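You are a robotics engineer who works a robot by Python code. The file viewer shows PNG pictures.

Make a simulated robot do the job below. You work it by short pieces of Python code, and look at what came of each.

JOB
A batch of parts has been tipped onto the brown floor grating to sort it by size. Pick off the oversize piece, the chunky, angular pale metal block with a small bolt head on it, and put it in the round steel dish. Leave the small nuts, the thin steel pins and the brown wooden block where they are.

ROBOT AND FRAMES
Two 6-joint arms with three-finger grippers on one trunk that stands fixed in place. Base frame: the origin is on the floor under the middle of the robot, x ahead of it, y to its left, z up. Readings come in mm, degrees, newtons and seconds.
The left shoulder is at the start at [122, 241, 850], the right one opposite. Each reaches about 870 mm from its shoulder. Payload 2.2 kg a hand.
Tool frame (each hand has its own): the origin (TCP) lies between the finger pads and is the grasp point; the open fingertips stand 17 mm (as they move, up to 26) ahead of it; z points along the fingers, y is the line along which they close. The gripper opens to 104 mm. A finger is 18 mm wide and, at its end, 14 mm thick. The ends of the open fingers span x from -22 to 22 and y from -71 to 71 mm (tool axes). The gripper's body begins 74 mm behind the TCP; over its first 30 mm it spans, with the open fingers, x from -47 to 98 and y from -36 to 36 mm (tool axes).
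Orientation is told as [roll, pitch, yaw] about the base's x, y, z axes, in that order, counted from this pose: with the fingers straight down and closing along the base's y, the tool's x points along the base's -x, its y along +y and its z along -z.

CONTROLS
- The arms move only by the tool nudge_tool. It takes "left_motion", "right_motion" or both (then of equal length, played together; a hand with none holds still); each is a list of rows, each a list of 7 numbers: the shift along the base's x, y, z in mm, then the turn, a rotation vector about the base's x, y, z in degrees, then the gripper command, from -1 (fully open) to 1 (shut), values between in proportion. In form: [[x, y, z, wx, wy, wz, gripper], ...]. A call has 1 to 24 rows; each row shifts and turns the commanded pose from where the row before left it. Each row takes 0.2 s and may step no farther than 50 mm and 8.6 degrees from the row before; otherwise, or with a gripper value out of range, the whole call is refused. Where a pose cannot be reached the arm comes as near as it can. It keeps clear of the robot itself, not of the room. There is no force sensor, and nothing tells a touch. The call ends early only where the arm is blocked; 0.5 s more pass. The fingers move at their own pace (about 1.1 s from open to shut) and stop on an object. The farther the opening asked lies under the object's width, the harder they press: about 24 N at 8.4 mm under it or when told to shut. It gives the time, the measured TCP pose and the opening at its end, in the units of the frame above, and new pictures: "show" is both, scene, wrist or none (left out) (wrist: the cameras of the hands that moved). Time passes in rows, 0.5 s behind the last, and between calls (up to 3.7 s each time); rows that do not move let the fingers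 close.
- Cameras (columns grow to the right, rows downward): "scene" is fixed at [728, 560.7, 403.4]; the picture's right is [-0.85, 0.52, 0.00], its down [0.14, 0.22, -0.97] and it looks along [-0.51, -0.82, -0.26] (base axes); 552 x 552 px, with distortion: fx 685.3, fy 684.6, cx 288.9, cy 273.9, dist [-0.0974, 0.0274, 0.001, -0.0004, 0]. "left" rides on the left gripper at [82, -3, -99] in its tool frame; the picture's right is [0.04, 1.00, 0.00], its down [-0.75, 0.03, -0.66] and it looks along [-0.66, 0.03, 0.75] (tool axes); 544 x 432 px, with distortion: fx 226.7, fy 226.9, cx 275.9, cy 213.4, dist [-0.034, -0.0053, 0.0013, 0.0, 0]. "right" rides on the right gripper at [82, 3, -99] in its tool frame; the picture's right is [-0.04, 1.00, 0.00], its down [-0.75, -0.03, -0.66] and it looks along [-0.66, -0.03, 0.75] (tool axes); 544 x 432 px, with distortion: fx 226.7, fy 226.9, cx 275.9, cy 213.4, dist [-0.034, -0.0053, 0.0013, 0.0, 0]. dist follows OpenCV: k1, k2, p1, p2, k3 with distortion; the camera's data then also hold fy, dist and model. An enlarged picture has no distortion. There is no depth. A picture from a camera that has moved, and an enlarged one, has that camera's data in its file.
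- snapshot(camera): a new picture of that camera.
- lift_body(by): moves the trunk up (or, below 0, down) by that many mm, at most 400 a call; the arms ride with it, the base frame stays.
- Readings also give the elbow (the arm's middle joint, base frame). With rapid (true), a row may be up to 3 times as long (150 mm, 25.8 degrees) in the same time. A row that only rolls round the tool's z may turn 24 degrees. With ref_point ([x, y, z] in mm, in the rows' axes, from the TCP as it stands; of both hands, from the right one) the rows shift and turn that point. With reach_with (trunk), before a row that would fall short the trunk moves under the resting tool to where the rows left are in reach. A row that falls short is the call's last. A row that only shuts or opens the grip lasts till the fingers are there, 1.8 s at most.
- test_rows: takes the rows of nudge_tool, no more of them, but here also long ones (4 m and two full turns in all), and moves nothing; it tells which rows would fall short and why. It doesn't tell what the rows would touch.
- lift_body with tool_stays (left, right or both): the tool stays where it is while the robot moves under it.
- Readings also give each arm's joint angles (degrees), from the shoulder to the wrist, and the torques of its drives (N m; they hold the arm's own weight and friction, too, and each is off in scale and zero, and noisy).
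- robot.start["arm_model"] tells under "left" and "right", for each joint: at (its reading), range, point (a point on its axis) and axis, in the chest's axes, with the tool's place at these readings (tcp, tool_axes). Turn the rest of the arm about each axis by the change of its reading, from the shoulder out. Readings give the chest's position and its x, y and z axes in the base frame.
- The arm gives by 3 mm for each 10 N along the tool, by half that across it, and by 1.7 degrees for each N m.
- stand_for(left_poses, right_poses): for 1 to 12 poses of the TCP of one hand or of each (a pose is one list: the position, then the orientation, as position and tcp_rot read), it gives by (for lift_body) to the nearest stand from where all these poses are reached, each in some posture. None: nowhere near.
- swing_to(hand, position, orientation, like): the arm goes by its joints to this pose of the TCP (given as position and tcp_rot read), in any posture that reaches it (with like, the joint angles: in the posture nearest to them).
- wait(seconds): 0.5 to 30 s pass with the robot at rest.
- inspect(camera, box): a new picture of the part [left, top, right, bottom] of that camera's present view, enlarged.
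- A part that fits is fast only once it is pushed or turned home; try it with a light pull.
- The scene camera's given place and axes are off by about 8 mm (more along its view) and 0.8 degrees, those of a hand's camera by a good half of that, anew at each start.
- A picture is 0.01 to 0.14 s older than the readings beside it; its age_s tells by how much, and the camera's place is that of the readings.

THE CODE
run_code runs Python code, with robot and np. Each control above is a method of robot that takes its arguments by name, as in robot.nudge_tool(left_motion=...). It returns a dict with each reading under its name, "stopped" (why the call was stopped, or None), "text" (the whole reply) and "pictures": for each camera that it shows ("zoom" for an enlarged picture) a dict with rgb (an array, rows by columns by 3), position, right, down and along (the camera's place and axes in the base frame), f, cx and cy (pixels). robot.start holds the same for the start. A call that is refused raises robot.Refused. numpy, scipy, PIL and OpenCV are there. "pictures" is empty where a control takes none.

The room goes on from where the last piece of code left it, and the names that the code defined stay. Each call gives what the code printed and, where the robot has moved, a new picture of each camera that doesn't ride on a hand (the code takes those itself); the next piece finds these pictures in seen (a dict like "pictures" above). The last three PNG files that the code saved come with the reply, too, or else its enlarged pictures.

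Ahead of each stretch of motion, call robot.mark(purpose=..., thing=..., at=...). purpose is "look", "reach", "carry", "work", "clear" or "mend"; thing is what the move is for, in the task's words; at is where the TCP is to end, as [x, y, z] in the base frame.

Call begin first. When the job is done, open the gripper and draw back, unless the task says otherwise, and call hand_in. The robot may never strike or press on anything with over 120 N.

Request:
begin()

```text
The code runs in /workdir/runs/start0.
t: 0.0
left_position: [365.9, 241.4, 262.1]
left_tcp_rot: [0.0, -0.1, 0.0]
left_opening: 104.1
left_joint angles: [6.4, 0.0, 0.0, 105.7, 0.0, -88.4, 0.0]
left_joint torques: [3.98, -0.03, -0.43, 7.66, -0.09, 0.04, 0.05]
left_elbow: [48.9, 242.6, 513.1]
right_position: [282.1, -355.9, 261.2]
right_tcp_rot: [0.0, 0.0, 0.0]
right_opening: 104.0
right_joint angles: [-9.1, 26.5, 0.0, 111.0, 22.7, -76.5, 9.5]
right_joint torques: [0.35, 6.56, -0.26, 6.79, 0.13, -0.11, -0.01]
right_elbow: [-18.0, -393.5, 576.5]
trunk travel left (down, up): [-50.0, 692.0]
chest position: [104.2, -0.7, 857.3]
chest axes: [[0.9163, 0.0, -0.4005], [0.0, 1.0, 0.0001], [0.4005, -0.0001, 0.9163]]
at 0 s; pictures: scene
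```

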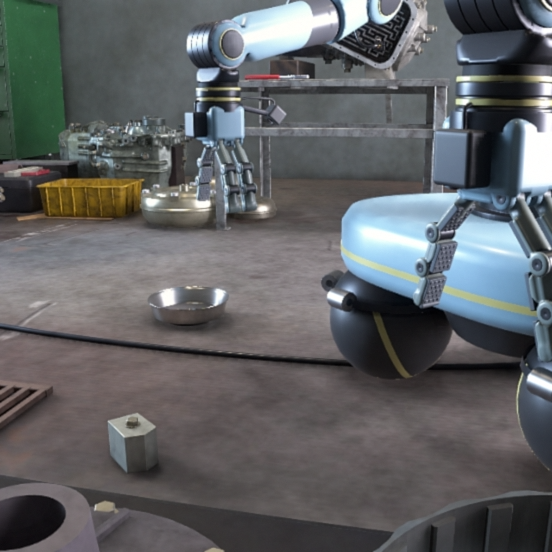

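```python
from PIL import Image
print(robot.start.keys())
print(robot.start['arm_model'])
for c in ['left','right','scene']:
    r=robot.snapshot(camera=c)
    p=r['pictures'][c]
    print(c,{k:v for k,v in p.items() if k!='rgb'})
    Image.fromarray(p['rgb']).resize((p['rgb'].shape[1]*2,p['rgb'].shape[0]*2),Image.LANCZOS).save(f'{c}0.png')
    globals()['p_'+c]=p
```

```text
dict_keys(['stopped', 'text', 't', 'left_position', 'left_tcp_rot', 'left_opening', 'left_joint angles', 'left_joint torques', 'left_elbow', 'right_position', 'right_tcp_rot', 'right_opening', 'right_joint angles', 'right_joint torques', 'right_elbow', 'trunk travel left (down, up)', 'chest position', 'chest axes', 'pictures', 'arm_model'])
{'left': {'at': [6.35, 0.0, 0.0, 105.67, 0.0, -88.43, 0.0], 'range': [[-66.0, 170.0], [-23.0, 147.0], [0.0, 0.0], [2.0, 144.0], [-164.0, 164.0], [-115.0, 115.0], [-172.0, 172.0]], 'point': [[19.6, 170.3, 0.1], [19.7, 241.3, 0.1], [31.1, 241.2, -102.2], [88.0, 241.2, -337.6], [193.4, 241.2, -327.7], [393.0, 241.2, -246.9], [415.1, 241.2, -297.3]], 'axis': [[0.0, -1.0, 0.0001], [0.9938, 0.0, 0.111], [0.0, 0.0, 0.0], [0.0, -1.0, 0.0001], [-0.9269, 0.0, -0.3752], [0.0, -1.0, 0.0], [-0.4005, 0.0, 0.9163]], 'slides': [False, False, False, False, False, False, False], 'tcp': [478.0, 241.2, -441.3], 'tool_axes': [[-0.9163, 0.0001, -0.4005], [0.0001, 1.0, 0.0], [0.4005, 0.0, -0.9163]]}, 'right': {'at': [-9.08, 26.47, 0.0, 111.05, 22.7, -76.51, 9.47], 'range': [[-66.0, 170.0], [-23.0, 147.0], [0.0, 0.0], [2.0, 144.0], [-164.0, 164.0], [-115.0, 115.0], [-172.0, 172.0]], 'point': [[19.6, -170.1, 0.2], [19.6, -241.1, 0.2], [5.1, -287.0, -90.8], [1.3, -394.1, -308.0], [106.6, -390.6, -317.5], [316.1, -356.1, -280.8], [338.1, -356.1, -331.2]], 'axis': [[0.0, -1.0, 0.0001], [-0.9875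, 0.0, 0.1576], [0.0, 0.0, 0.0], [0.0702, -0.8951, 0.4402], [0.9723, 0.1601, 0.1704], [0.1508, -0.9864, 0.0659], [0.4005, 0.0, -0.9163]], 'slides': [False, False, False, False, False, False, False], 'tcp': [401.0, -356.1, -475.2], 'tool_axes': [[-0.9163, -0.0001, -0.4005], [-0.0001, 1.0, 0.0], [0.4005, 0.0, -0.9163]]}}
left {'position': array([281. , 236.8, 361. ]), 'right': array([-0.039 ,  0.9992, -0.0021]), 'down': array([0.7542, 0.0308, 0.6559]), 'along': array([ 0.6554,  0.024 , -0.7548]), 'f': 226.7, 'cx': 275.9, 'cy': 213.4, 'fy': 226.9, 'dist': array([-0.034 , -0.0053,  0.0013,  0.    ,  0.    ]), 'model': 'radial', 'age_s': 0.112}
right {'position': array([ 200.5, -352.3,  360.5]), 'right': array([ 3.920e-02,  9.992e-01, -1.000e-04]), 'down': array([ 0.7539, -0.0295,  0.6564]), 'along': array([ 0.6558, -0.0258, -0.7545]), 'f': 226.7, 'cx': 275.9, 'cy': 213.4, 'fy': 226.9, 'dist': array([-0.034 , -0.0053,  0.0013,  0.    ,  0.    ]), 'model': 'radial', 'age_s': 0.087}
scene {'position': array([728. , 560.7, 403.4]), 'right': array([-0.8516,  0.5242,  0.    ]), 'down': array([ 0.1356,  0.2203, -0.966 ]), 'along': array([-0.5063, -0.8226, -0.2587]), 'f': 685.3, 'cx': 288.9, 'cy': 273.9, 'fy': 684.6, 'dist': array([-0.0974,  0.0274,  0.001 , -0.0004,  0.    ]), 'model': 'radial', 'age_s': 0.109}
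at 0 s; pictures: left0.png, right0.png, scene0.png
```

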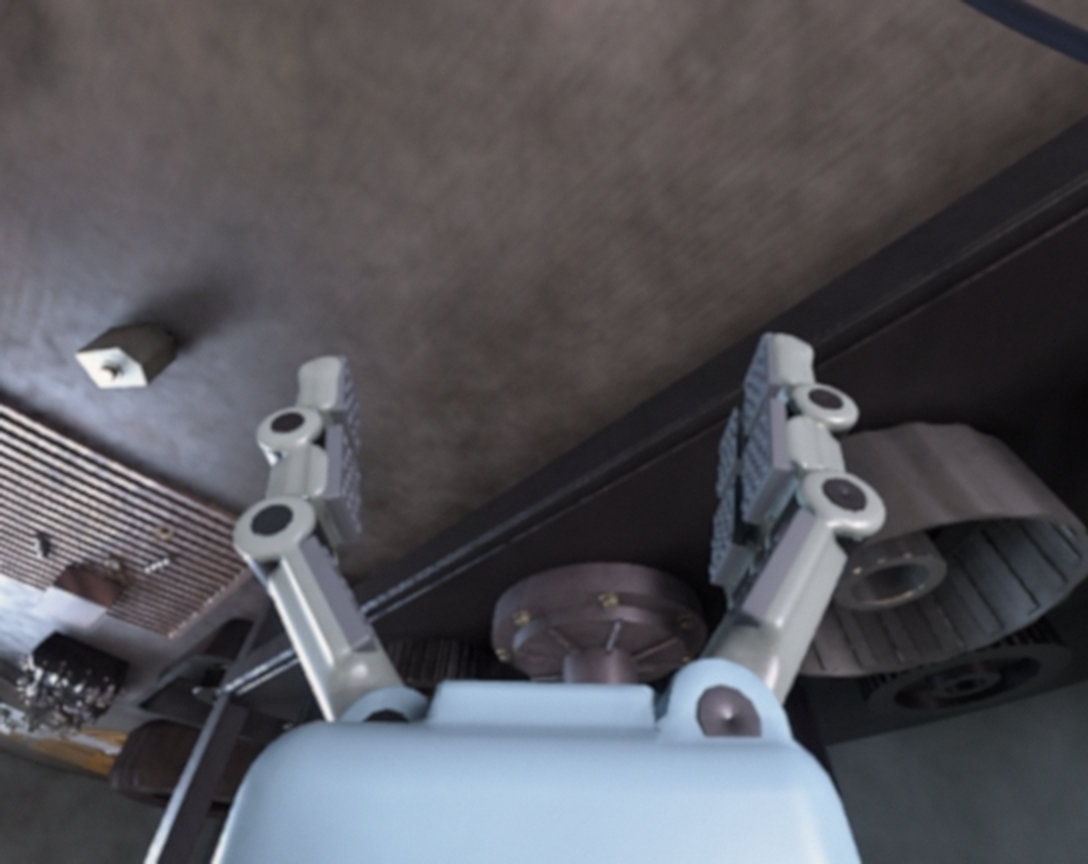

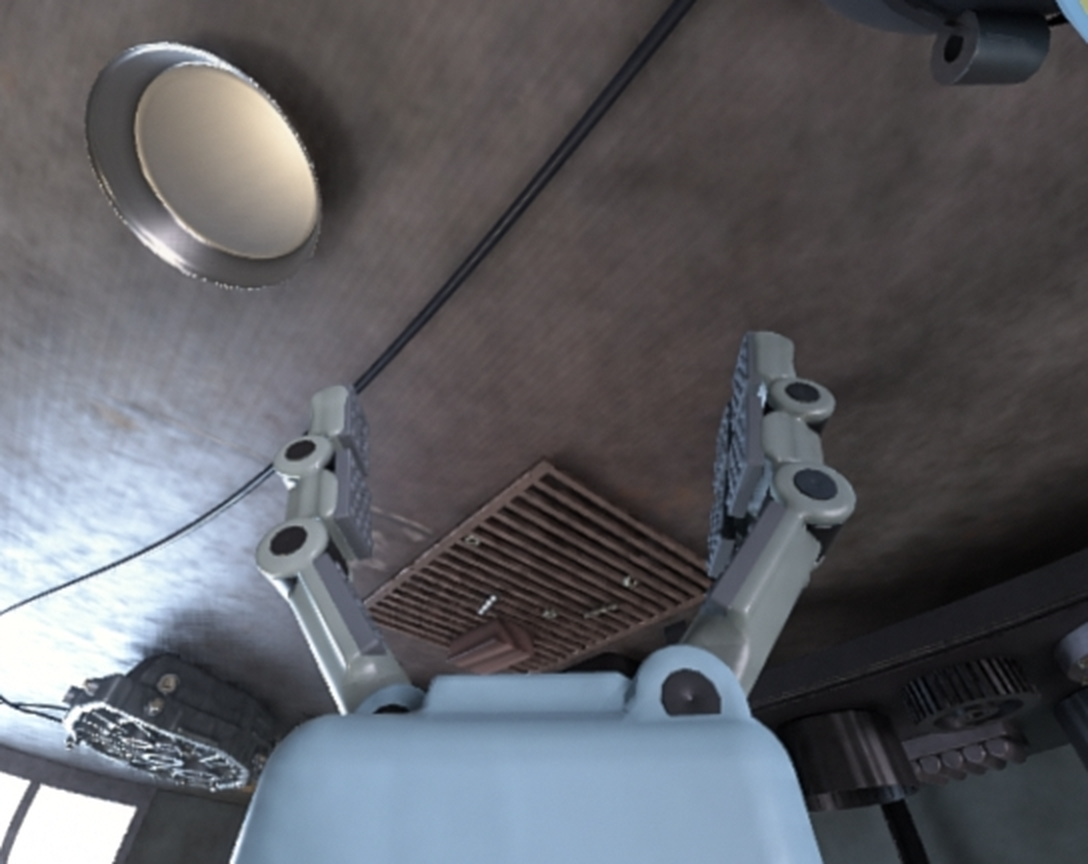

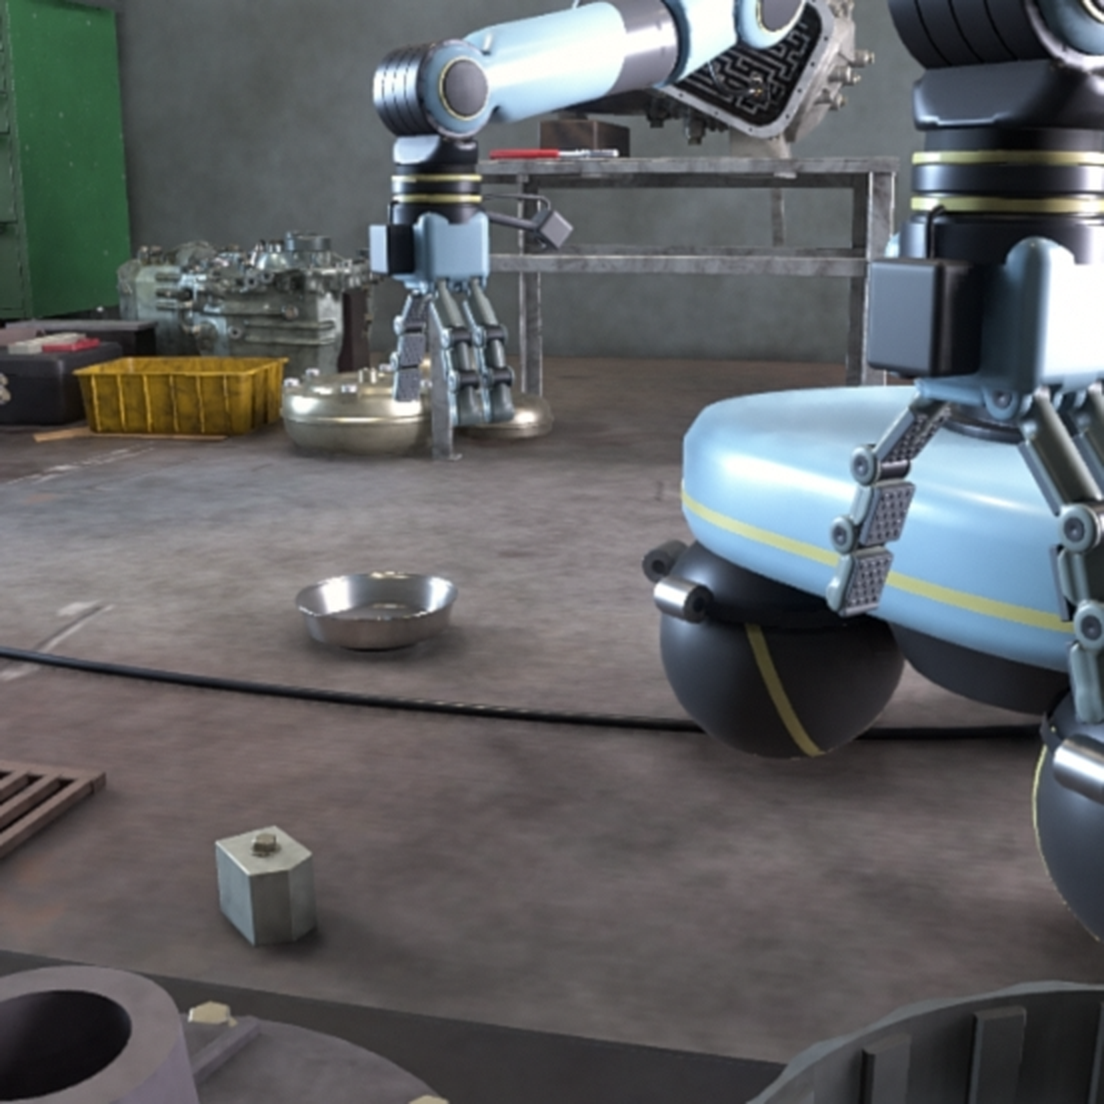

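```python
def insp(c,box,name):
    r=robot.inspect(camera=c,box=box)
    p=r['pictures']['zoom']
    print(name,p['rgb'].shape,{k:v for k,v in p.items() if k!='rgb'})
    Image.fromarray(p['rgb']).save(name+'.png')
    return p
z1=insp('right',[170,215,370,365],'z1')
z2=insp('left',[0,150,150,350],'z2')
z3=insp('scene',[85,395,180,490],'z3')
```

```text
z1 (435, 544, 3) {'position': array([ 200.5, -352.3,  360.5]), 'right': array([ 3.920e-02,  9.992e-01, -1.000e-04]), 'down': array([ 0.7539, -0.0295,  0.6564]), 'along': array([ 0.6558, -0.0258, -0.7545]), 'f': 602.2, 'cx': 288.3, 'cy': 9.6, 'age_s': 0.087}
z2 (435, 544, 3) {'position': array([281. , 236.8, 361. ]), 'right': array([-0.039 ,  0.9992, -0.0021]), 'down': array([0.7542, 0.0308, 0.6559]), 'along': array([ 0.6554,  0.024 , -0.7548]), 'f': 446.1, 'cx': 700.3, 'cy': 136.9, 'age_s': 0.112}
z3 (552, 552, 3) {'position': array([728. , 560.7, 403.4]), 'right': array([-0.8516,  0.5242,  0.    ]), 'down': array([ 0.1356,  0.2203, -0.966 ]), 'along': array([-0.5063, -0.8226, -0.2587]), 'f': 3854.3, 'cx': 1166.8, 'cy': -685.2, 'age_s': 0.109}
at 0 s; pictures: z1.png, z2.png, z3.png
```

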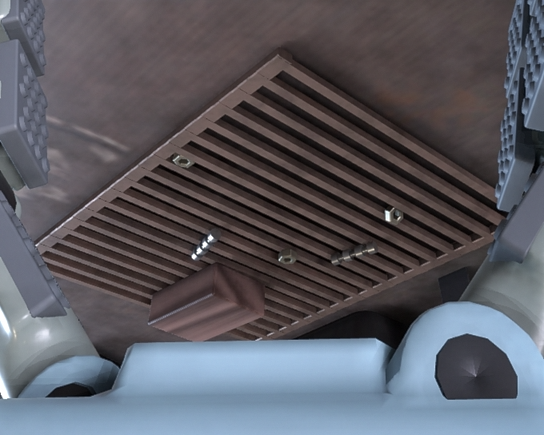

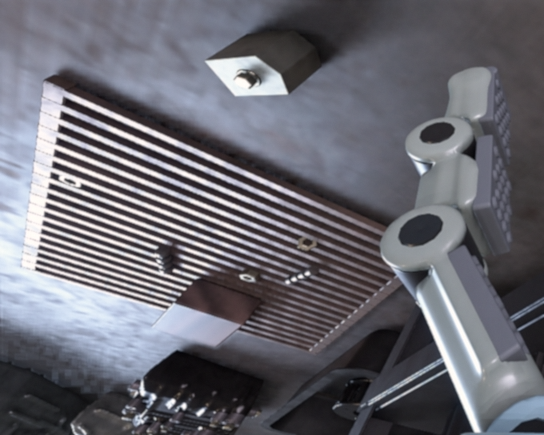

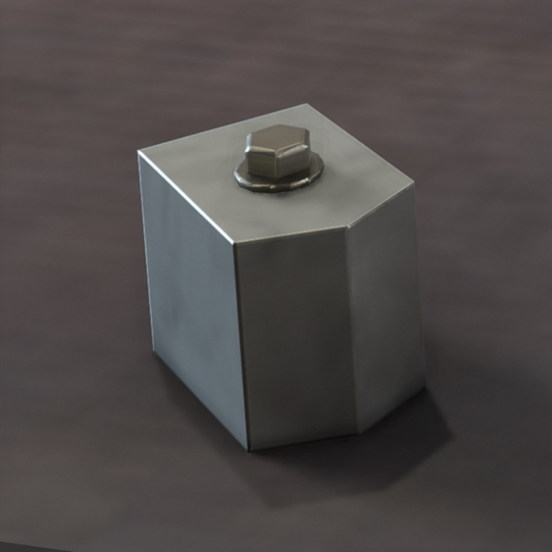

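```python
import cv2
def ray(p,u,v):
    if 'dist' in p and p['dist'] is not None:
        K=np.array([[p['f'],0,p['cx']],[0,p.get('fy',p['f']),p['cy']],[0,0,1]])
        x,y=cv2.undistortPoints(np.array([[[u,v]]],float),K,np.array(p['dist'],float))[0,0]
    else:
        x,y=(u-p['cx'])/p['f'],(v-p['cy'])/p['f']
    d=x*np.array(p['right'])+y*np.array(p['down'])+np.array(p['along'])
    return np.array(p['position'],float),d/np.linalg.norm(d)
def onz(p,u,v,z=0):
    o,d=ray(p,u,v); return o+d*(z-o[2])/d[2]
def tri(rs):
    A=np.zeros((3,3));b=np.zeros(3)
    for o,d in rs:
        M=np.eye(3)-np.outer(d,d);A+=M;b+=M@o
    x=np.linalg.solve(A,b)
    return x,[np.linalg.norm(np.cross(x-o,d)) for o,d in rs]
def proj(p,X):
    X=np.atleast_2d(np.array(X,float))-p['position']
    c=np.stack([X@p['right'],X@p['down'],X@p['along']],1)
    K=np.array([[p['f'],0,p['cx']],[0,p.get('fy',p['f']),p['cy']],[0,0,1]])
    d=np.array(p['dist'],float) if 'dist' in p else np.zeros(5)
    return cv2.projectPoints(c,np.zeros(3),np.zeros(3),K,d)[0][:,0]
np.set_printoptions(precision=1,suppress=True)
z4=insp('left',[25,145,105,210],'z4')
z5=insp('scene',[138,260,238,360],'z5')
z6=insp('right',[20,5,190,155],'z6')
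for uv in [(153,349),(249,450),(358,433),(426,387)]:
    print(onz(z3,*uv))
```

```text
z4 (435, 544, 3) {'position': array([281. , 236.8, 361. ]), 'right': array([-0.,  1., -0.]), 'down': array([0.8, 0. , 0.7]), 'along': array([ 0.7,  0. , -0.8]), 'f': 1322.0, 'cx': 1563.2, 'cy': 442.4, 'age_s': 0.112}
z5 (552, 552, 3) {'position': array([728. , 560.7, 403.4]), 'right': array([-0.9,  0.5,  0. ]), 'down': array([ 0.1,  0.2, -1. ]), 'along': array([-0.5, -0.8, -0.3]), 'f': 3751.2, 'cx': 830.5, 'cy': 77.1, 'age_s': 0.109}
z6 (435, 544, 3) {'position': array([ 200.5, -352.3,  360.5]), 'right': array([ 0.,  1., -0.]), 'down': array([ 0.8, -0. ,  0.7]), 'along': array([ 0.7, -0. , -0.8]), 'f': 529.4, 'cx': 723.7, 'cy': 572.7, 'age_s': 0.087}
[ 536.5 -141.4    0. ]
[532.3 -94.7   0. ]
[512.2 -89.5   0. ]
[494.8 -98.7   0. ]
at 0 s; pictures: z4.png, z5.png, z6.png
```

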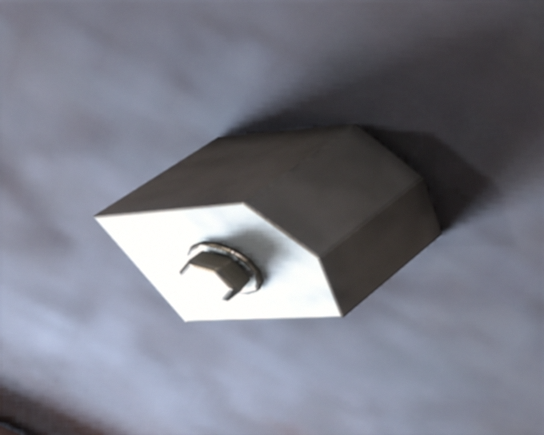

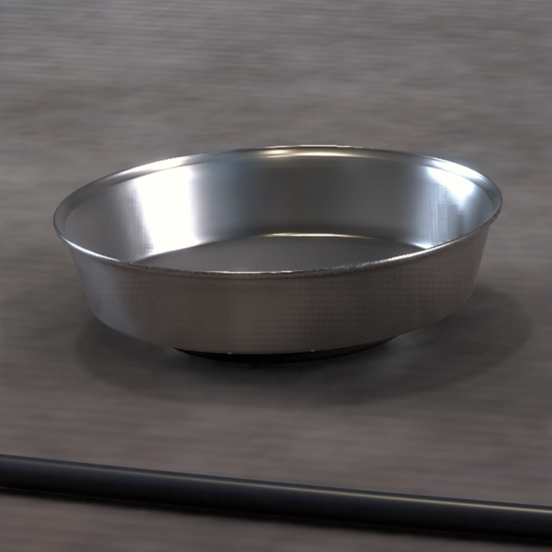

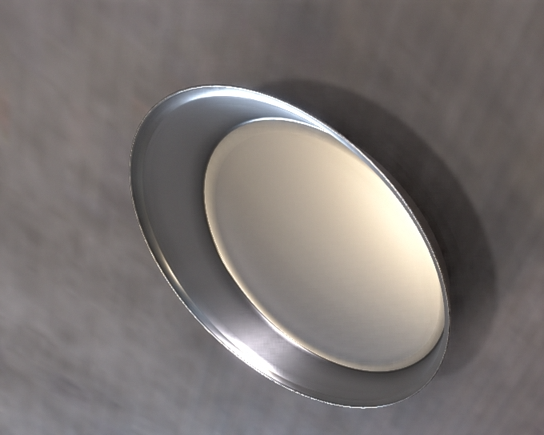

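```python
S={'A':(139,152),'B':(234,243),'C':(348,227),'D':(414,182),'E':(307,104)}
L={'E':(95,216),'D':(244,203),'C':(319,257),'B':(342,317),'A':(185,321)}
for k in S:
    x,e=tri([ray(z3,*S[k]),ray(z4,*L[k])]); print(k,x,np.array(e))
Sb={'B':(249,450),'C':(358,433),'D':(426,387)}
Lb={'E':(221,136),'D':(355,124),'C':(421,177),'B':(441,232)}
for k in Sb:
    x,e=tri([ray(z3,*Sb[k]),ray(z4,*Lb[k])]); print('bot',k,x,np.array(e))
for k in Lb: print('L floor',k,onz(z4,*Lb[k]))
for h in [45,50,55]:
    print(h)
    for k in S: print(k,onz(z3,*S[k],h),onz(z4,*L[k],h))
from scipy.optimize import least_squares
rimS=[(53,220),(70,196),(120,171),(200,153),(300,145),(400,151),(470,169),(502,200),(480,228),(420,252),(340,269),(260,274),(180,271),(100,257),(65,240)]
rimR=[(131,180),(140,125),(170,95),(215,85),(260,92),(320,121),(380,170),(425,235),(449,310),(440,365),(410,397),(365,407),(310,397),(250,366),(190,311),(148,245)]
def fit(p,pts,z):
    P=np.array([onz(p,*q,z) for q in pts])[:,:2]
    r=least_squares(lambda a:np.linalg.norm(P-a[:2],axis=1)-a[2],[*P.mean(0),70])
    return r.x,np.std(r.fun)
for z in [20,30,35,40,50]:
    print(z,fit(z5,rimS,z),fit(z6,rimR,z))
```

```text
A [ 530.2 -168.7   33.6] [3.6 3.6]
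B [ 526.4 -119.9   34.2] [3.5 3.5]
C [ 505.  -114.7   33.9] [3.5 3.5]
D [ 487.3 -125.1   34.3] [3.5 3.5]
E [ 493.6 -170.5   33.9] [3.5 3.5]
bot B [ 526.1 -120.4  -12.4] [3. 3.]
bot C [ 505.3 -115.7  -12.5] [3.4 3.4]
bot D [ 487.1 -126.   -12.6] [3.8 3.8]
L floor E [ 488.6 -161.3    0. ]
L floor D [ 482.9 -118.6    0. ]
L floor C [ 500.4 -108.2    0. ]
L floor B [ 520.3 -112.3    0. ]
45
A [ 536.9 -138.9   45. ] [ 524.7 -159.9   45. ]
B [532.8 -93.2  45. ] [ 521.3 -112.9   45. ]
C [512.3 -87.8  45. ] [ 500.3 -107.6   45. ]
D [495.  -98.4  45. ] [ 483.2 -118.1   45. ]
E [ 501.4 -141.5   45. ] [ 489.1 -161.8   45. ]
50
A [ 539.6 -129.1   50. ] [ 520.8 -153.7   50. ]
B [535.6 -84.1  50. ] [ 517.5 -107.3   50. ]
C [515.3 -78.8  50. ] [ 496.8 -102.1   50. ]
D [498.3 -89.2  50. ] [ 480.  -112.4   50. ]
E [ 504.6 -131.7   50. ] [ 485.8 -155.5   50. ]
55
A [ 542.3 -119.4   55. ] [ 517.  -147.4   55. ]
B [538.3 -74.9  55. ] [ 513.7 -101.8   55. ]
C [518.3 -69.7  55. ] [493.4 -96.7  55. ]
D [501.5 -80.   55. ] [ 476.8 -106.8   55. ]
E [ 507.8 -121.9   55. ] [ 482.5 -149.2   55. ]
20 (array([ 233.5, -611. ,   77.3]), np.float64(0.4836791648071683)) (array([ 260.8, -595.7,   79.5]), np.float64(0.22303246754904865))
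30 (array([ 246.4, -580.5,   75.3]), np.float64(0.4710636414684122)) (array([ 259. , -588.6,   77.2]), np.float64(0.21648232165921924))
35 (array([ 252.9, -565.2,   74.3]), np.float64(0.46475587979907856)) (array([ 258.1, -585. ,   76. ]), np.float64(0.2132072487142971))
40 (array([ 259.3, -549.9,   73.3]), np.float64(0.45844811812972996)) (array([ 257.3, -581.4,   74.9]), np.float64(0.20993217576936807))
50 (array([ 272.2, -519.3,   71.3]), np.float64(0.44583259479097886)) (array([ 255.5, -574.3,   72.5]), np.float64(0.20338202987953025))
at 0 s; pictures: none, as the robot has not moved
```

```python
for yaw in [-84,96]:
    for poses in ([[504,-136,26,0,0,yaw]],[[257,-583,35,0,0,yaw]],[[504,-136,26,0,0,yaw],[504,-136,130,0,0,yaw],[257,-583,130,0,0,yaw],[257,-583,35,0,0,yaw]]):
        try:
            r=robot.stand_for(right_poses=poses); print(yaw,poses,r['text'])
        except Exception as e: print(e)
for yaw in [-84,96]:
    r=robot.test_rows(right_motion=[[222,220,-130,0,0,yaw,-1],[0,0,-105,0,0,0,-1],[0,0,100,0,0,0,1],[-247,-447,0,0,0,0,1],[0,0,-90,0,0,0,1]])
    print(r['text'])
```

```text
-84 [[504, -136, 26, 0, 0, -84]] by: None
-84 [[257, -583, 35, 0, 0, -84]] by: None
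-84 [[504, -136, 26, 0, 0, -84], [504, -136, 130, 0, 0, -84], [257, -583, 130, 0, 0, -84], [257, -583, 35, 0, 0, -84]] by: None
96 [[504, -136, 26, 0, 0, 96]] by: None
96 [[257, -583, 35, 0, 0, 96]] by: None
96 [[504, -136, 26, 0, 0, 96], [504, -136, 130, 0, 0, 96], [257, -583, 130, 0, 0, 96], [257, -583, 35, 0, 0, 96]] by: None
right hand would fall short: row 2, 3, 5 (row 2: the arm is stretched; short by 80.0 mm and 0.0 degrees; the last pose is in reach with the trunk moved by -50.0 mm; with reach_with the robot looks for a place from which the rows are in reach)
right hand would fall short: row 2, 3, 5 (row 2: the arm is stretched; short by 78.0 mm and 0.0 degrees; the last pose is in reach with the trunk moved by -50.0 mm; with reach_with the robot looks for a place from which the rows are in reach)
at 0 s; pictures: scene
```

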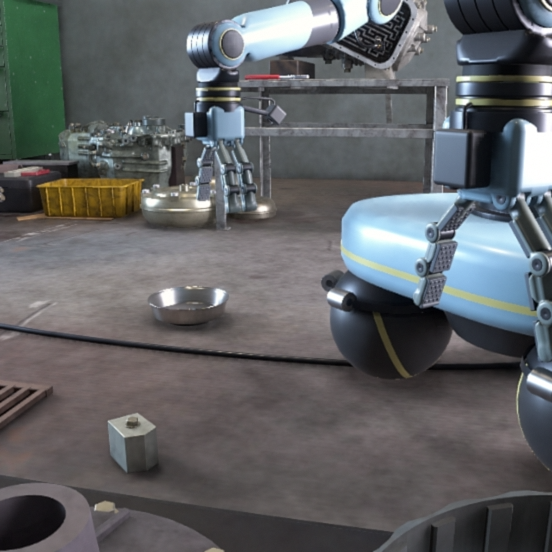

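```python
from scipy.spatial.transform import Rotation as Rot
def rpy(R): return Rot.from_matrix(R).as_euler('xyz',degrees=True)
def Rz(a): return Rot.from_euler('z',a,degrees=True).as_matrix()
def Rv(v): return Rot.from_rotvec(np.array(v,float),degrees=True).as_matrix()
def sf(poses):
    try: return robot.stand_for(right_poses=[[float(x) for x in p] for p in poses])['by']
    except Exception as e: return str(e)
for z in [25,30,35,40,50,60,80]:
    print(z, sf([[504,-136,z,0,0,-84]]), sf([[257,-583,z,0,0,-84]]))
for t in [5,10,15,20,25,30]:
    # lean outward (fingers point away from the shoulder)
    Rb=Rz(6)@Rv([0,-t,0])@Rz(-90)
    Rd=Rz(-68)@Rv([0,-t,0])@Rz(-90)
    Rd2=Rz(-68)@Rv([0,-t,0])
    print(t, sf([[504,-136,26,*rpy(Rb)]]), sf([[257,-583,35,*rpy(Rd)]]), sf([[257,-583,35,*rpy(Rd2)]]))
r=robot.test_rows(right_motion=[[222,220,-130,0,0,-84,-1],[0,0,-105,0,0,0,-1]]); print(r)
```

```text
25 None None
30 None None
35 None None
40 None None
50 None None
60 None None
80 None None
5 None None None
10 None None None
15 None None None
20 None None None
25 None None None
30 None None None
{'stopped': None, 'text': 'right hand would fall short: row 2 (row 2: the arm is stretched; short by 80.0 mm and 0.0 degrees; no clear posture reaches the last pose from here; with reach_with the robot looks for a place from which the rows are in reach)', 'right hand would fall short': 'row 2 (row 2: the arm is stretched; short by 80.0 mm and 0.0 degrees; no clear posture reaches the last pose from here; with reach_with the robot looks for a place from which the rows are in reach)', 'pictures': {}}
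at 0 s; pictures: scene
```

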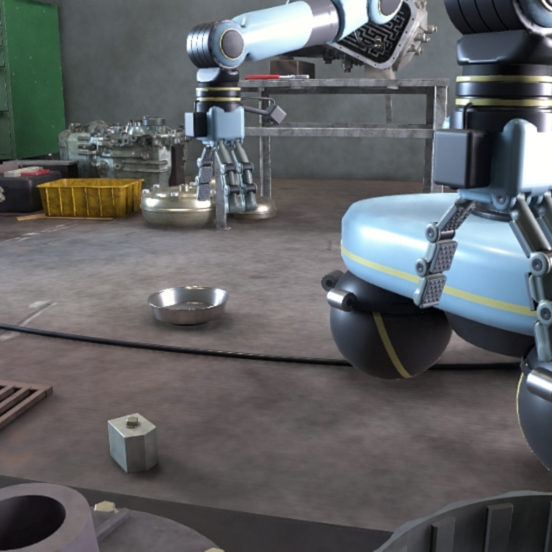

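```python
print(robot.stand_for(right_poses=[[282,-356,261,0,0,0]]))
for z in [200,150,130,120,110,100,90,80]:
    print(z, sf([[504,-136,z,0,0,-84]]), sf([[257,-583,z,0,0,-84]]),sf([[257,-583,z,0,0,0]]))
for z in [100,80,60,50,40,35,30,25]:
    r=robot.test_rows(right_motion=[[222,220,z-261,0,0,-84,-1]]); print('blk',z,r['text'])
for z in [100,80,60,50,40,35,30,25]:
    r=robot.test_rows(right_motion=[[-25,-227,z-261,0,0,-84,-1]]); print('dish',z,r['text'])
```

```text
{'stopped': None, 'text': 'by: 0.0', 'by': 0.0, 'pictures': {}}
200 0.0 0.0 0.0
150 0.0 0.0 0.0
130 None 0.0 0.0
120 None None None
110 None None None
100 None None None
90 None None None
80 None None None
blk 100 right hand would fall short: row 1 (row 1: the arm is stretched; short by 6.0 mm and 1.0 degrees; the last pose is in reach with the trunk moved by -50.0 mm; with reach_with the robot looks for a place from which the rows are in reach)
blk 80 right hand would fall short: row 1 (row 1: the arm is stretched; short by 25.0 mm and 6.0 degrees; the last pose is in reach with the trunk moved by -50.0 mm; with reach_with the robot looks for a place from which the rows are in reach)
blk 60 right hand would fall short: row 1 (row 1: the arm is stretched; short by 44.0 mm and 9.0 degrees; the last pose is in reach with the trunk moved by -50.0 mm; with reach_with the robot looks for a place from which the rows are in reach)
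blk 50 right hand would fall short: row 1 (row 1: the arm is stretched; short by 53.0 mm and 11.0 degrees; the last pose is in reach with the trunk moved by -50.0 mm; with reach_with the robot looks for a place from which the rows are in reach)
blk 40 right hand would fall short: row 1 (row 1: the arm is stretched; short by 62.0 mm and 13.0 degrees; the last pose is in reach with the trunk moved by -50.0 mm; with reach_with the robot looks for a place from which the rows are in reach)
blk 35 right hand would fall short: row 1 (row 1: the arm is stretched; short by 67.0 mm and 14.0 degrees; no clear posture reaches the last pose from here; with reach_with the robot looks for a place from which the rows are in reach)
blk 30 right hand would fall short: row 1 (row 1: the arm is stretched; short by 71.0 mm and 15.0 degrees; no clear posture reaches the last pose from here; with reach_with the robot looks for a place from which the rows are in reach)
blk 25 right hand would fall short: row 1 (row 1: the arm is stretched; short by 76.0 mm and 16.0 degrees; no clear posture reaches the last pose from here; with reach_with the robot looks for a place from which the rows are in reach)
dish 100 every row is in reach
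dish 80 right hand would fall short: row 1 (row 1: the arm is stretched; short by 5.0 mm and 1.0 degrees; the last pose is in reach with the trunk moved by -50.0 mm; with reach_with the robot looks for a place from which the rows are in reach)
dish 60 right hand would fall short: row 1 (row 1: the arm is stretched; short by 24.0 mm and 6.0 degrees; the last pose is in reach with the trunk moved by -50.0 mm; with reach_with the robot looks for a place from which the rows are in reach)
dish 50 right hand would fall short: row 1 (row 1: the arm is stretched; short by 33.0 mm and 8.0 degrees; the last pose is in reach with the trunk moved by -50.0 mm; with reach_with the robot looks for a place from which the rows are in reach)
dish 40 right hand would fall short: row 1 (row 1: the arm is stretched; short by 42.0 mm and 10.0 degrees; the last pose is in reach with the trunk moved by -50.0 mm; with reach_with the robot looks for a place from which the rows are in reach)
dish 35 right hand would fall short: row 1 (row 1: the arm is stretched; short by 46.0 mm and 12.0 degrees; the last pose is in reach with the trunk moved by -50.0 mm; with reach_with the robot looks for a place from which the rows are in reach)
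dish 30 right hand would fall short: row 1 (row 1: the arm is stretched; short by 51.0 mm and 13.0 degrees; the last pose is in reach with the trunk moved by -50.0 mm; with reach_with the robot looks for a place from which the rows are in reach)
dish 25 right hand would fall short: row 1 (row 1: the arm is stretched; short by 55.0 mm and 14.0 degrees; no clear posture reaches the last pose from here; with reach_with the robot looks for a place from which the rows are in reach)
at 0 s; pictures: scene
```

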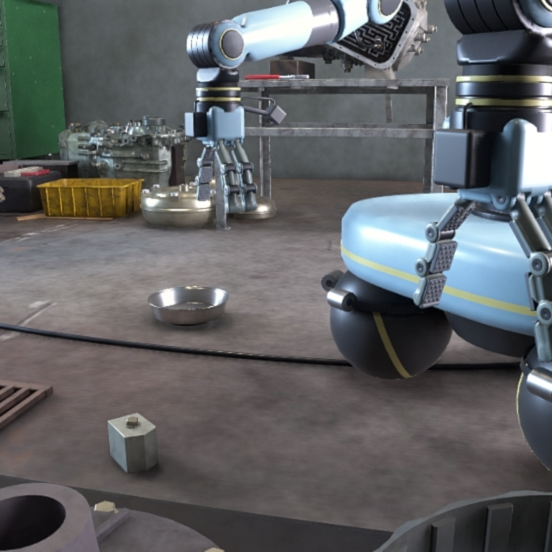

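```python
print('shelf edge',onz(p_left,540,60),onz(p_left,350,185),onz(p_left,180,290))
print('wheel',onz(p_scene,395,375), 'base front', tri([ray(p_scene,341,299),ray(p_right,478,24)]))
print('grating corners',onz(z1,282,52,15),onz(z1,35,250,15),onz(z2,50,78,15),onz(z2,310,350,15))
print('cable',onz(p_right,340,0),onz(p_right,180,192),onz(p_right,0,305))
def rv(R): return Rot.from_matrix(R).as_rotvec(degrees=True)
for t in [0,2,4,6,8]:
    Rb=Rz(6)@Rv([0,-t,0])@Rz(-90)
    out=[]
    for z in [38,35,32,29,26,23]:
        r=robot.test_rows(right_motion=[[222,220,z-261,*map(float,rv(Rb)),-1]])
        out.append((z,'-50' in r['text']))
    print(t,out)
```

```text
shelf edge [289.9 611.5   0. ] [516.9 386.8   0. ] [913.  -30.2   0. ]
wheel [ 107.1 -150.3    0. ] base front (array([ 196.6, -176.9,  122.3]), [np.float64(6.641573012691626), np.float64(6.641573012691628)])
grating corners [ 546.1 -371.    15. ] [ 860.2 -673.6   15. ] [ 533.9 -356.1   15. ] [1107.2 -420.7   15. ]
cable [ 181.  -275.4    0. ] [ 450.8 -550.3    0. ] [  923.1 -1411.2     0. ]
0 [(38, False), (35, False), (32, False), (29, False), (26, False), (23, False)]
2 [(38, True), (35, True), (32, False), (29, False), (26, False), (23, False)]
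4 [(38, True), (35, True), (32, True), (29, False), (26, False), (23, False)]
6 [(38, True), (35, True), (32, True), (29, True), (26, False), (23, False)]
8 [(38, True), (35, True), (32, True), (29, True), (26, True), (23, True)]
at 0 s; pictures: scene
```

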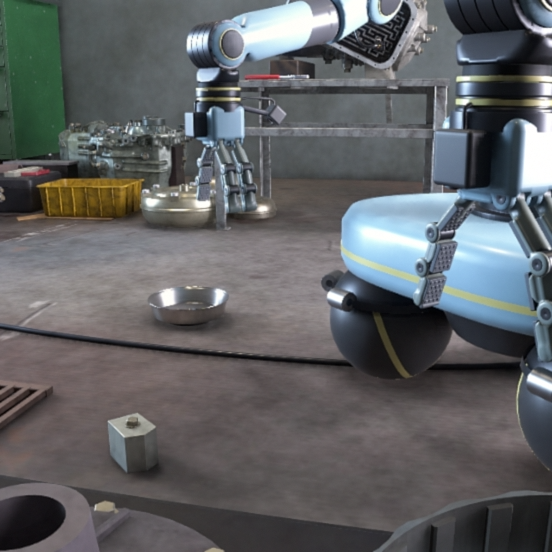

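```python
robot.mark(purpose='reach',thing='the oversize pale metal block',at=[504,-136,34])
r=robot.lift_body(by=-50); print(r['text'])
cur=r
P0=np.array(r['right_position'])
for t in [0,2,4,6,8]:
    Rb=Rz(6)@Rv([0,-t,0])@Rz(-90)
    for z in [38,34,30,26]:
        q=robot.test_rows(right_motion=[[*map(float,np.array([504,-136,z])-P0),*map(float,rv(Rb)),-1]])
        print(t,z,q['text'][:110])
pr1=robot.snapshot(camera='right')['pictures']['right']
pl1=robot.snapshot(camera='left')['pictures']['left']
z7=insp('left',[0,150,90,225],'z7')
```

```text
t: 1.8
left_position: [366.3, 241.2, 211.6]
left_tcp_rot: [0.1, 0.0, 0.0]
left_opening: 104.1
left_joint angles: [8.0, -0.1, 0.0, 107.9, -0.1, -87.9, 0.0]
left_joint torques: [2.95, 0.23, -0.39, 7.44, -0.1, 0.02, 0.03]
left_elbow: [51.1, 239.0, 469.7]
right_position: [280.8, -354.8, 212.3]
right_tcp_rot: [0.1, 0.1, 0.0]
right_opening: 104.0
right_joint angles: [-7.7, 27.5, 0.0, 112.6, 23.0, -74.8, 10.6]
right_joint torques: [-0.7, 6.06, -0.19, 6.74, 0.13, -0.1, 0.03]
right_elbow: [-11.2, -400.5, 536.4]
trunk travel left (down, up): [0.0, 742.0]
chest position: [122.7, -1.2, 808.0]
chest axes: [[0.8813, 0.0, -0.4725], [0.0, 1.0, 0.0001], [0.4725, -0.0001, 0.8813]]
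0 38 right hand would fall short: row 1 (row 1: the arm is stretched; short by 5.0 mm and 1.0 degrees; no clear pos
0 34 right hand would fall short: row 1 (row 1: the arm is stretched; short by 9.0 mm and 2.0 degrees; no clear pos
0 30 right hand would fall short: row 1 (row 1: the arm is stretched; short by 13.0 mm and 3.0 degrees; no clear po
0 26 right hand would fall short: row 1 (row 1: the arm is stretched; short by 17.0 mm and 4.0 degrees; no clear po
2 38 every row is in reach
2 34 right hand would fall short: row 1 (row 1: the arm is stretched; short by 4.0 mm and 1.0 degrees; no clear pos
2 30 right hand would fall short: row 1 (row 1: the arm is stretched; short by 9.0 mm and 2.0 degrees; no clear pos
2 26 right hand would fall short: row 1 (row 1: the arm is stretched; short by 13.0 mm and 3.0 degrees; no clear po
4 38 every row is in reach
4 34 every row is in reach
4 30 right hand would fall short: row 1 (row 1: the arm is stretched; short by 5.0 mm and 1.0 degrees; no clear pos
4 26 right hand would fall short: row 1 (row 1: the arm is stretched; short by 8.0 mm and 2.0 degrees; no clear pos
6 38 every row is in reach
6 34 every row is in reach
6 30 every row is in reach
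6 26 right hand would fall short: row 1 (row 1: the arm is stretched; short by 4.0 mm and 1.0 degrees; no clear pos
8 38 every row is in reach
8 34 every row is in reach
8 30 every row is in reach
8 26 every row is in reach
z7 (435, 544, 3) {'position': array([281.9, 236.5, 312. ]), 'right': array([-0.,  1.,  0.]), 'down': array([0.8, 0. , 0.7]), 'along': array([ 0.7,  0. , -0.8]), 'f': 1125.8, 'cx': 1492.6, 'cy': 360.5, 'age_s': 0.097}
at 2 s; pictures: scene, z7.png
```

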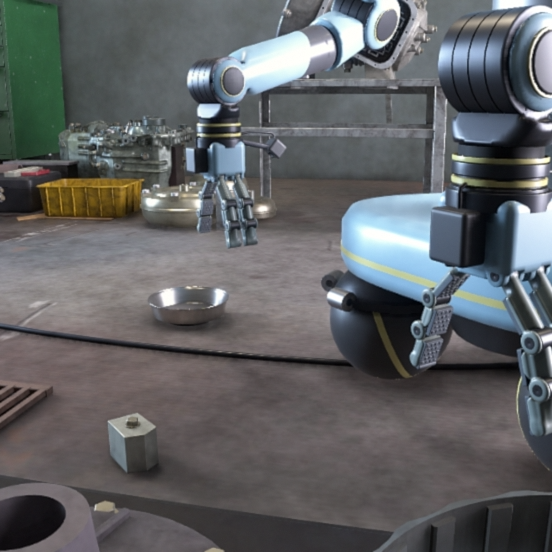

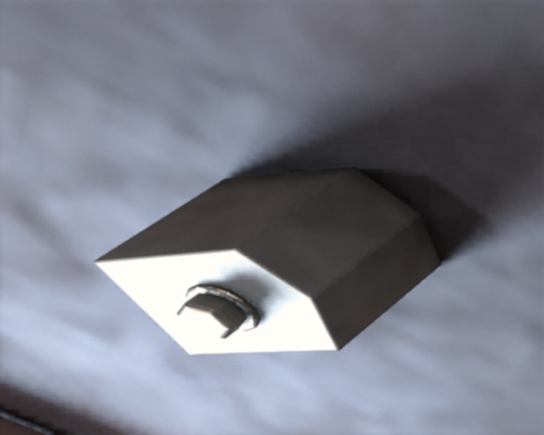

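```python
from scipy.spatial.transform import Slerp
def Rof(r): return Rot.from_euler('xyz',r['right_tcp_rot'],degrees=True).as_matrix()
def g_of(mm): return float(1-2*mm/104)
def ease(n,ramp=2):
    w=np.ones(n)
    for i in range(min(ramp,n//2)):
        w[i]=w[-1-i]=(i+1)/(ramp+1)
    return np.concatenate([[0],np.cumsum(w)/w.sum()])
def rows_path(pf,R0,R1,n,g0,g1,ramp=2,rf=lambda s:s):
    s=ease(n,ramp); w=rv(R1@R0.T); rows=[]
    for a,b in zip(s[:-1],s[1:]):
        rows.append([*map(float,pf(b)-pf(a)),*map(float,w*(rf(b)-rf(a))),float(g0+(g1-g0)*b)])
    return rows
def bez(*P):
    P=np.array(P,float)
    def f(t):
        Q=P.copy()
        while len(Q)>1: Q=Q[:-1]*(1-t)+Q[1:]*t
        return Q[0]
    ts=np.linspace(0,1,400); X=np.array([f(t) for t in ts]); L=np.r_[0,np.cumsum(np.linalg.norm(np.diff(X,axis=0),axis=1))]; L/=L[-1]
    return lambda s:f(np.interp(s,L,ts))
Rb=Rz(6)@Rv([0,-5,0])@Rz(-90)
pre=np.array([497,-137,112.])
rows=rows_path(bez(cur['right_position'],[470,-165,200],pre),Rof(cur),Rb,13,-1,g_of(80))
print(np.array(rows))
t=robot.test_rows(right_motion=rows); print(t['text'])
if 'every row' in t['text']:
    robot.mark(purpose='reach',thing='the oversize pale metal block',at=pre.tolist())
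    cur=robot.nudge_tool(right_motion=rows,show='wrist'); print(cur['text'])
    pr2=cur['pictures']['right']
    Image.fromarray(pr2['rgb']).resize((1088,864),Image.LANCZOS).save('r2.png')
```

```text
[[  7.2   7.2  -0.5   0.1  -0.1  -2.5  -1. ]
 [ 14.3  14.4  -1.2   0.2  -0.2  -5.1  -1. ]
 [ 21.5  21.5  -2.3   0.4  -0.3  -7.6  -0.9]
 [ 21.4  21.5  -3.1   0.4  -0.3  -7.6  -0.9]
 [ 21.3  21.4  -4.    0.4  -0.3  -7.6  -0.8]
 [ 21.2  21.3  -5.1   0.4  -0.3  -7.6  -0.8]
 [ 21.   21.1  -6.5   0.4  -0.3  -7.6  -0.7]
 [ 20.7  20.8  -8.4   0.4  -0.3  -7.6  -0.7]
 [ 20.1  20.2 -10.8   0.4  -0.3  -7.6  -0.7]
 [ 18.9  19.1 -14.2   0.4  -0.3  -7.6  -0.6]
 [ 16.7  16.9 -19.    0.4  -0.3  -7.6  -0.6]
 [  8.7   8.9 -16.    0.2  -0.2  -5.1  -0.6]
 [  3.3   3.4  -9.    0.1  -0.1  -2.5  -0.5]]
every row is in reach
t: 5.0
left_position: [366.3, 241.3, 211.4]
left_tcp_rot: [0.1, 0.0, 0.0]
left_opening: 104.1
left_joint angles: [8.0, -0.1, 0.0, 107.9, -0.1, -87.9, 0.0]
left_joint torques: [3.22, 0.2, -0.3, 7.53, -0.07, 0.06, 0.05]
left_elbow: [51.1, 239.0, 469.7]
right_position: [498.6, -137.8, 112.4]
right_tcp_rot: [4.9, 0.1, -83.9]
right_opening: 79.5
right_joint angles: [32.8, -11.4, 0.0, 63.7, -12.0, -63.9, 89.2]
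right_joint torques: [10.54, -3.4, -0.25, 7.21, 0.16, 0.17, -0.03]
right_elbow: [199.1, -175.4, 465.2]
right joints allow a turn about the tool's z of: [80.0, -260.0]
trunk travel left (down, up): [0.0, 742.0]
chest position: [122.8, -1.0, 808.0]
chest axes: [[0.8813, 0.0, -0.4726], [0.0, 1.0, -0.0001], [0.4726, 0.0001, 0.8813]]
at 5 s; pictures: scene, r2.png
```

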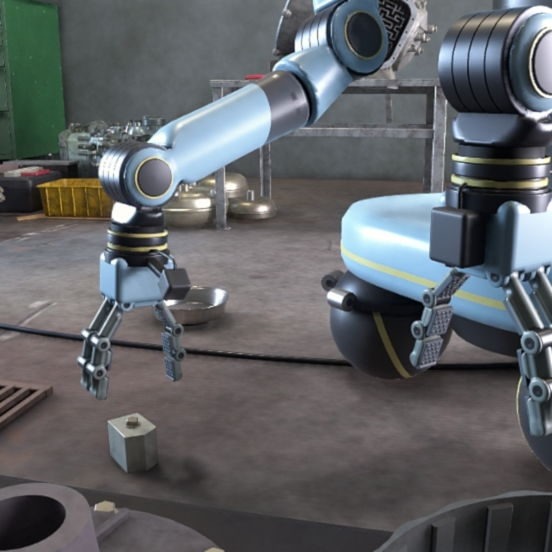

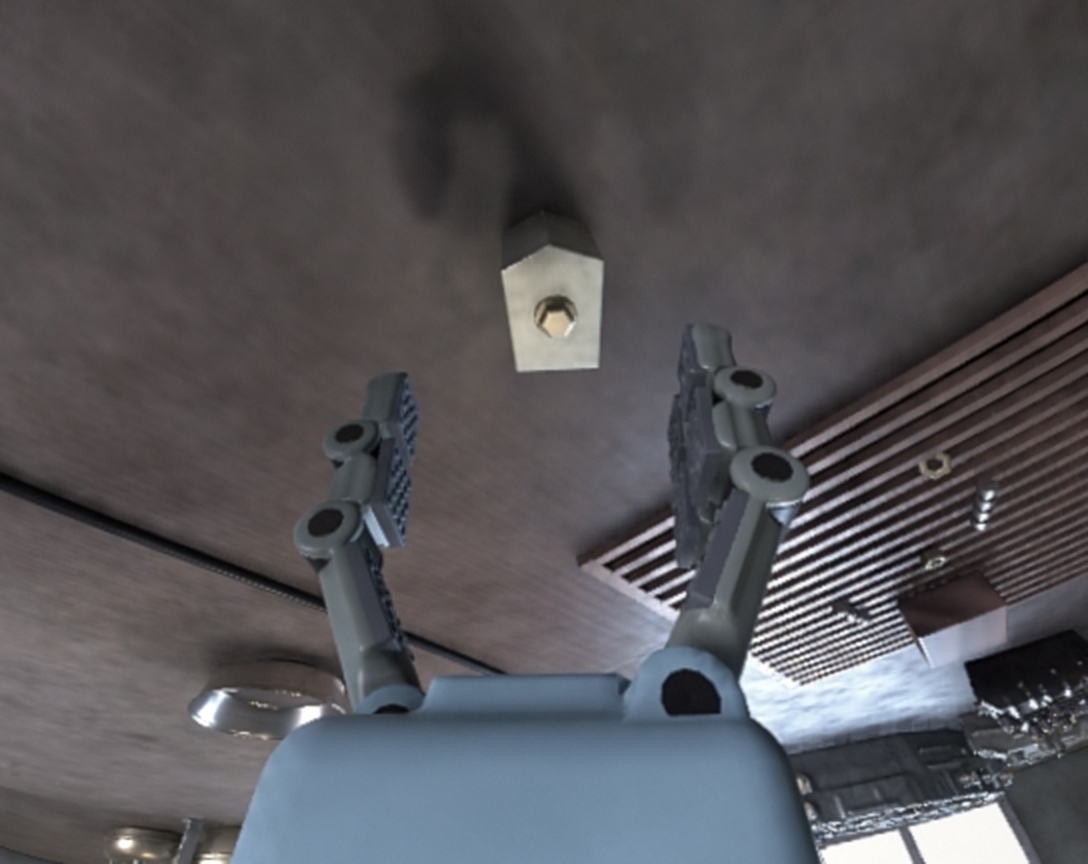

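```python
z8=insp('right',[225,95,330,195],'z8')
```

```text
z8 (435, 544, 3) {'position': array([484.8, -56.5, 211.8]), 'right': array([1. , 0.1, 0.1]), 'down': array([-0. , -0.8,  0.7]), 'along': array([ 0.1, -0.6, -0.8]), 'f': 971.3, 'cx': 264.9, 'cy': 514.1, 'age_s': 0.091}
at 5 s; pictures: z8.png
```

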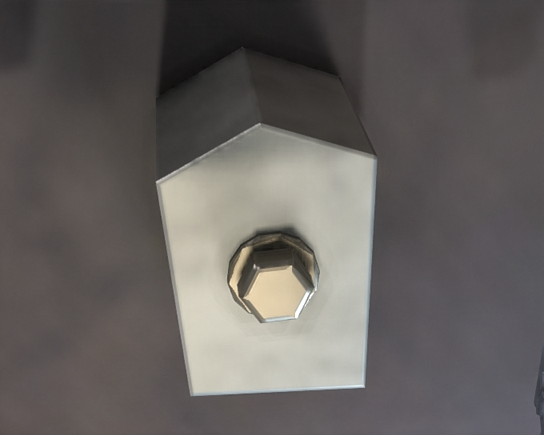

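```python
Rr={'D':(156,182),'C':(260,123),'B':(377,156),'A':(365,387),'E':(191,395)}
Rrb={'D':(157,99),'C':(244,47),'B':(339,75)}
top={k:onz(z8,*Rr[k],45.5) for k in Rr}
for k in Rr: print(k,top[k],onz(z4,*L[k],45.5),tri([ray(z8,*Rr[k]),ray(z4,*L[k])]))
for k in Rrb: print('bot',k,onz(z8,*Rrb[k],0))
for a,b in ['AB','ED']:
    d=top[b]-top[a]; print(a,b,np.degrees(np.arctan2(-d[0],d[1])),np.linalg.norm(d))
cen=(top['A']+top['B']+top['D']+top['E'])/4; print(cen)
P0=np.array(cur['right_position'])
for t in [4,5,6,7]:
    R1=Rz(6)@Rv([0,-t,0])@Rz(-90)
    for z in [36,34,32,30]:
        q=robot.test_rows(right_motion=[[*map(float,np.array([cen[0],cen[1],z])-P0),*map(float,rv(R1@Rof(cur).T)),-0.5]])
        print(t,z,q['text'][:90])
```

```text
D [ 484.6 -123.1   45.5] [ 482.9 -117.5   45.5] (array([ 485.5, -124.3,   40.5]), [np.float64(1.197583244143763), np.float64(1.1975832441438223)])
C [ 502.1 -112.4   45.5] [ 500.  -107.    45.5] (array([ 503.3, -113.8,   39.9]), [np.float64(0.8288995552468885), np.float64(0.8288995552468411)])
B [ 522.8 -117.3   45.5] [ 520.9 -112.3   45.5] (array([ 524.7, -118.9,   39.9]), [np.float64(0.6752769778235016), np.float64(0.6752769778234426)])
A [ 527.2 -164.8   45.5] [ 524.3 -159.3   45.5] (array([ 529.5, -169. ,   38.3]), [np.float64(0.6794603012720943), np.float64(0.6794603012721323)])
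E [ 491.4 -167.2   45.5] [ 488.8 -161.2   45.5] (array([ 492.4, -170.1,   39.5]), [np.float64(1.1083247809644134), np.float64(1.1083247809645387)])
bot D [ 484.9 -123.7    0. ]
bot C [ 502.6 -112.7    0. ]
bot B [ 522.7 -117.3    0. ]
A B 5.2166695451906735 47.75422342193296
E D 8.827713166263132 44.540309588324895
[ 506.5 -143.1   45.5]
4 36 every row is in reach
4 34 every row is in reach
4 32 every row is in reach
4 30 every row is in reach
5 36 every row is in reach
5 34 every row is in reach
5 32 every row is in reach
5 30 every row is in reach
6 36 every row is in reach
6 34 every row is in reach
6 32 every row is in reach
6 30 every row is in reach
7 36 every row is in reach
7 34 every row is in reach
7 32 every row is in reach
7 30 every row is in reach
at 5 s; pictures: scene
```

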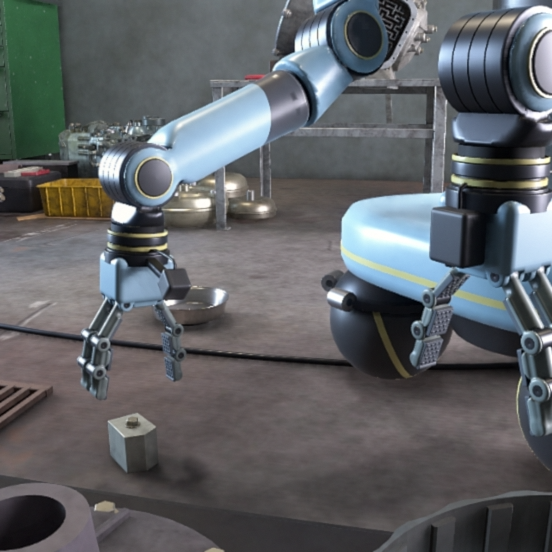

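```python
G=np.array([506,-142,34.])
for t in [0,1,2,3,4,5]:
    R1=Rz(5.7)@Rv([0,-t,0])@Rz(-90)
    rows=rows_path(bez(P0,[504,-142,80],G),Rof(cur),R1,5,g_of(80),g_of(80))
    q=robot.test_rows(right_motion=rows); print(t,q['text'][:120])
R1=Rz(5.7)@Rv([0,-4.5,0])@Rz(-90)
rows=rows_path(bez(P0,[504,-142,80],G),Rof(cur),R1,5,g_of(80),g_of(80))
q=robot.test_rows(right_motion=rows)
if 'every row' in q['text']:
    robot.mark(purpose='reach',thing='the oversize pale metal block',at=G.tolist())
    cur=robot.nudge_tool(right_motion=rows,show='wrist'); print(cur['text'])
    pr3=cur['pictures']['right']
    Image.fromarray(pr3['rgb']).resize((1088,864),Image.LANCZOS).save('r3.png')
    z9=insp('scene',[65,365,205,505],'z9')
```

```text
0 right hand would fall short: row 5 (row 5: the arm is stretched; short by 8.0 mm and 0.0 degrees; no clear posture reach
1 right hand would fall short: row 5 (row 5: the arm is stretched; short by 6.0 mm and 0.0 degrees; no clear posture reach
2 right hand would fall short: row 5 (row 5: the arm is stretched; short by 4.0 mm and 0.0 degrees; no clear posture reach
3 every row is in reach
4 every row is in reach
5 every row is in reach
t: 6.5
left_position: [366.2, 241.2, 211.4]
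left_tcp_rot: [0.1, 0.0, 0.0]
left_opening: 104.1
left_joint angles: [8.0, -0.1, 0.0, 107.9, -0.2, -87.9, 0.0]
left_joint torques: [3.46, 0.21, -0.14, 7.44, -0.06, 0.01, 0.04]
left_elbow: [51.1, 239.0, 469.7]
right_position: [504.9, -143.4, 33.4]
right_tcp_rot: [4.6, 0.0, -84.4]
right_opening: 79.2
right_joint angles: [50.6, -8.6, 0.0, 19.9, -12.5, -38.6, 96.9]
right_joint torques: [14.88, -3.06, -0.22, 5.05, -0.03, 0.24, 0.03]
right_elbow: [297.0, -192.4, 496.8]
right joints allow a turn about the tool's z of: [70.0, -270.0]
trunk travel left (down, up): [0.0, 742.0]
chest position: [122.8, -1.1, 808.0]
chest axes: [[0.8813, -0.0001, -0.4726], [0.0001, 1.0, 0.0], [0.4726, 0.0, 0.8813]]
z9 (552, 552, 3) {'position': array([728. , 560.7, 403.4]), 'right': array([-0.9,  0.5,  0. ]), 'down': array([ 0.1,  0.2, -1. ]), 'along': array([-0.5, -0.8, -0.3]), 'f': 2619.0, 'cx': 873.2, 'cy': -349.6, 'age_s': 0.095}
at 6 s; pictures: scene, r3.png, z9.png
```

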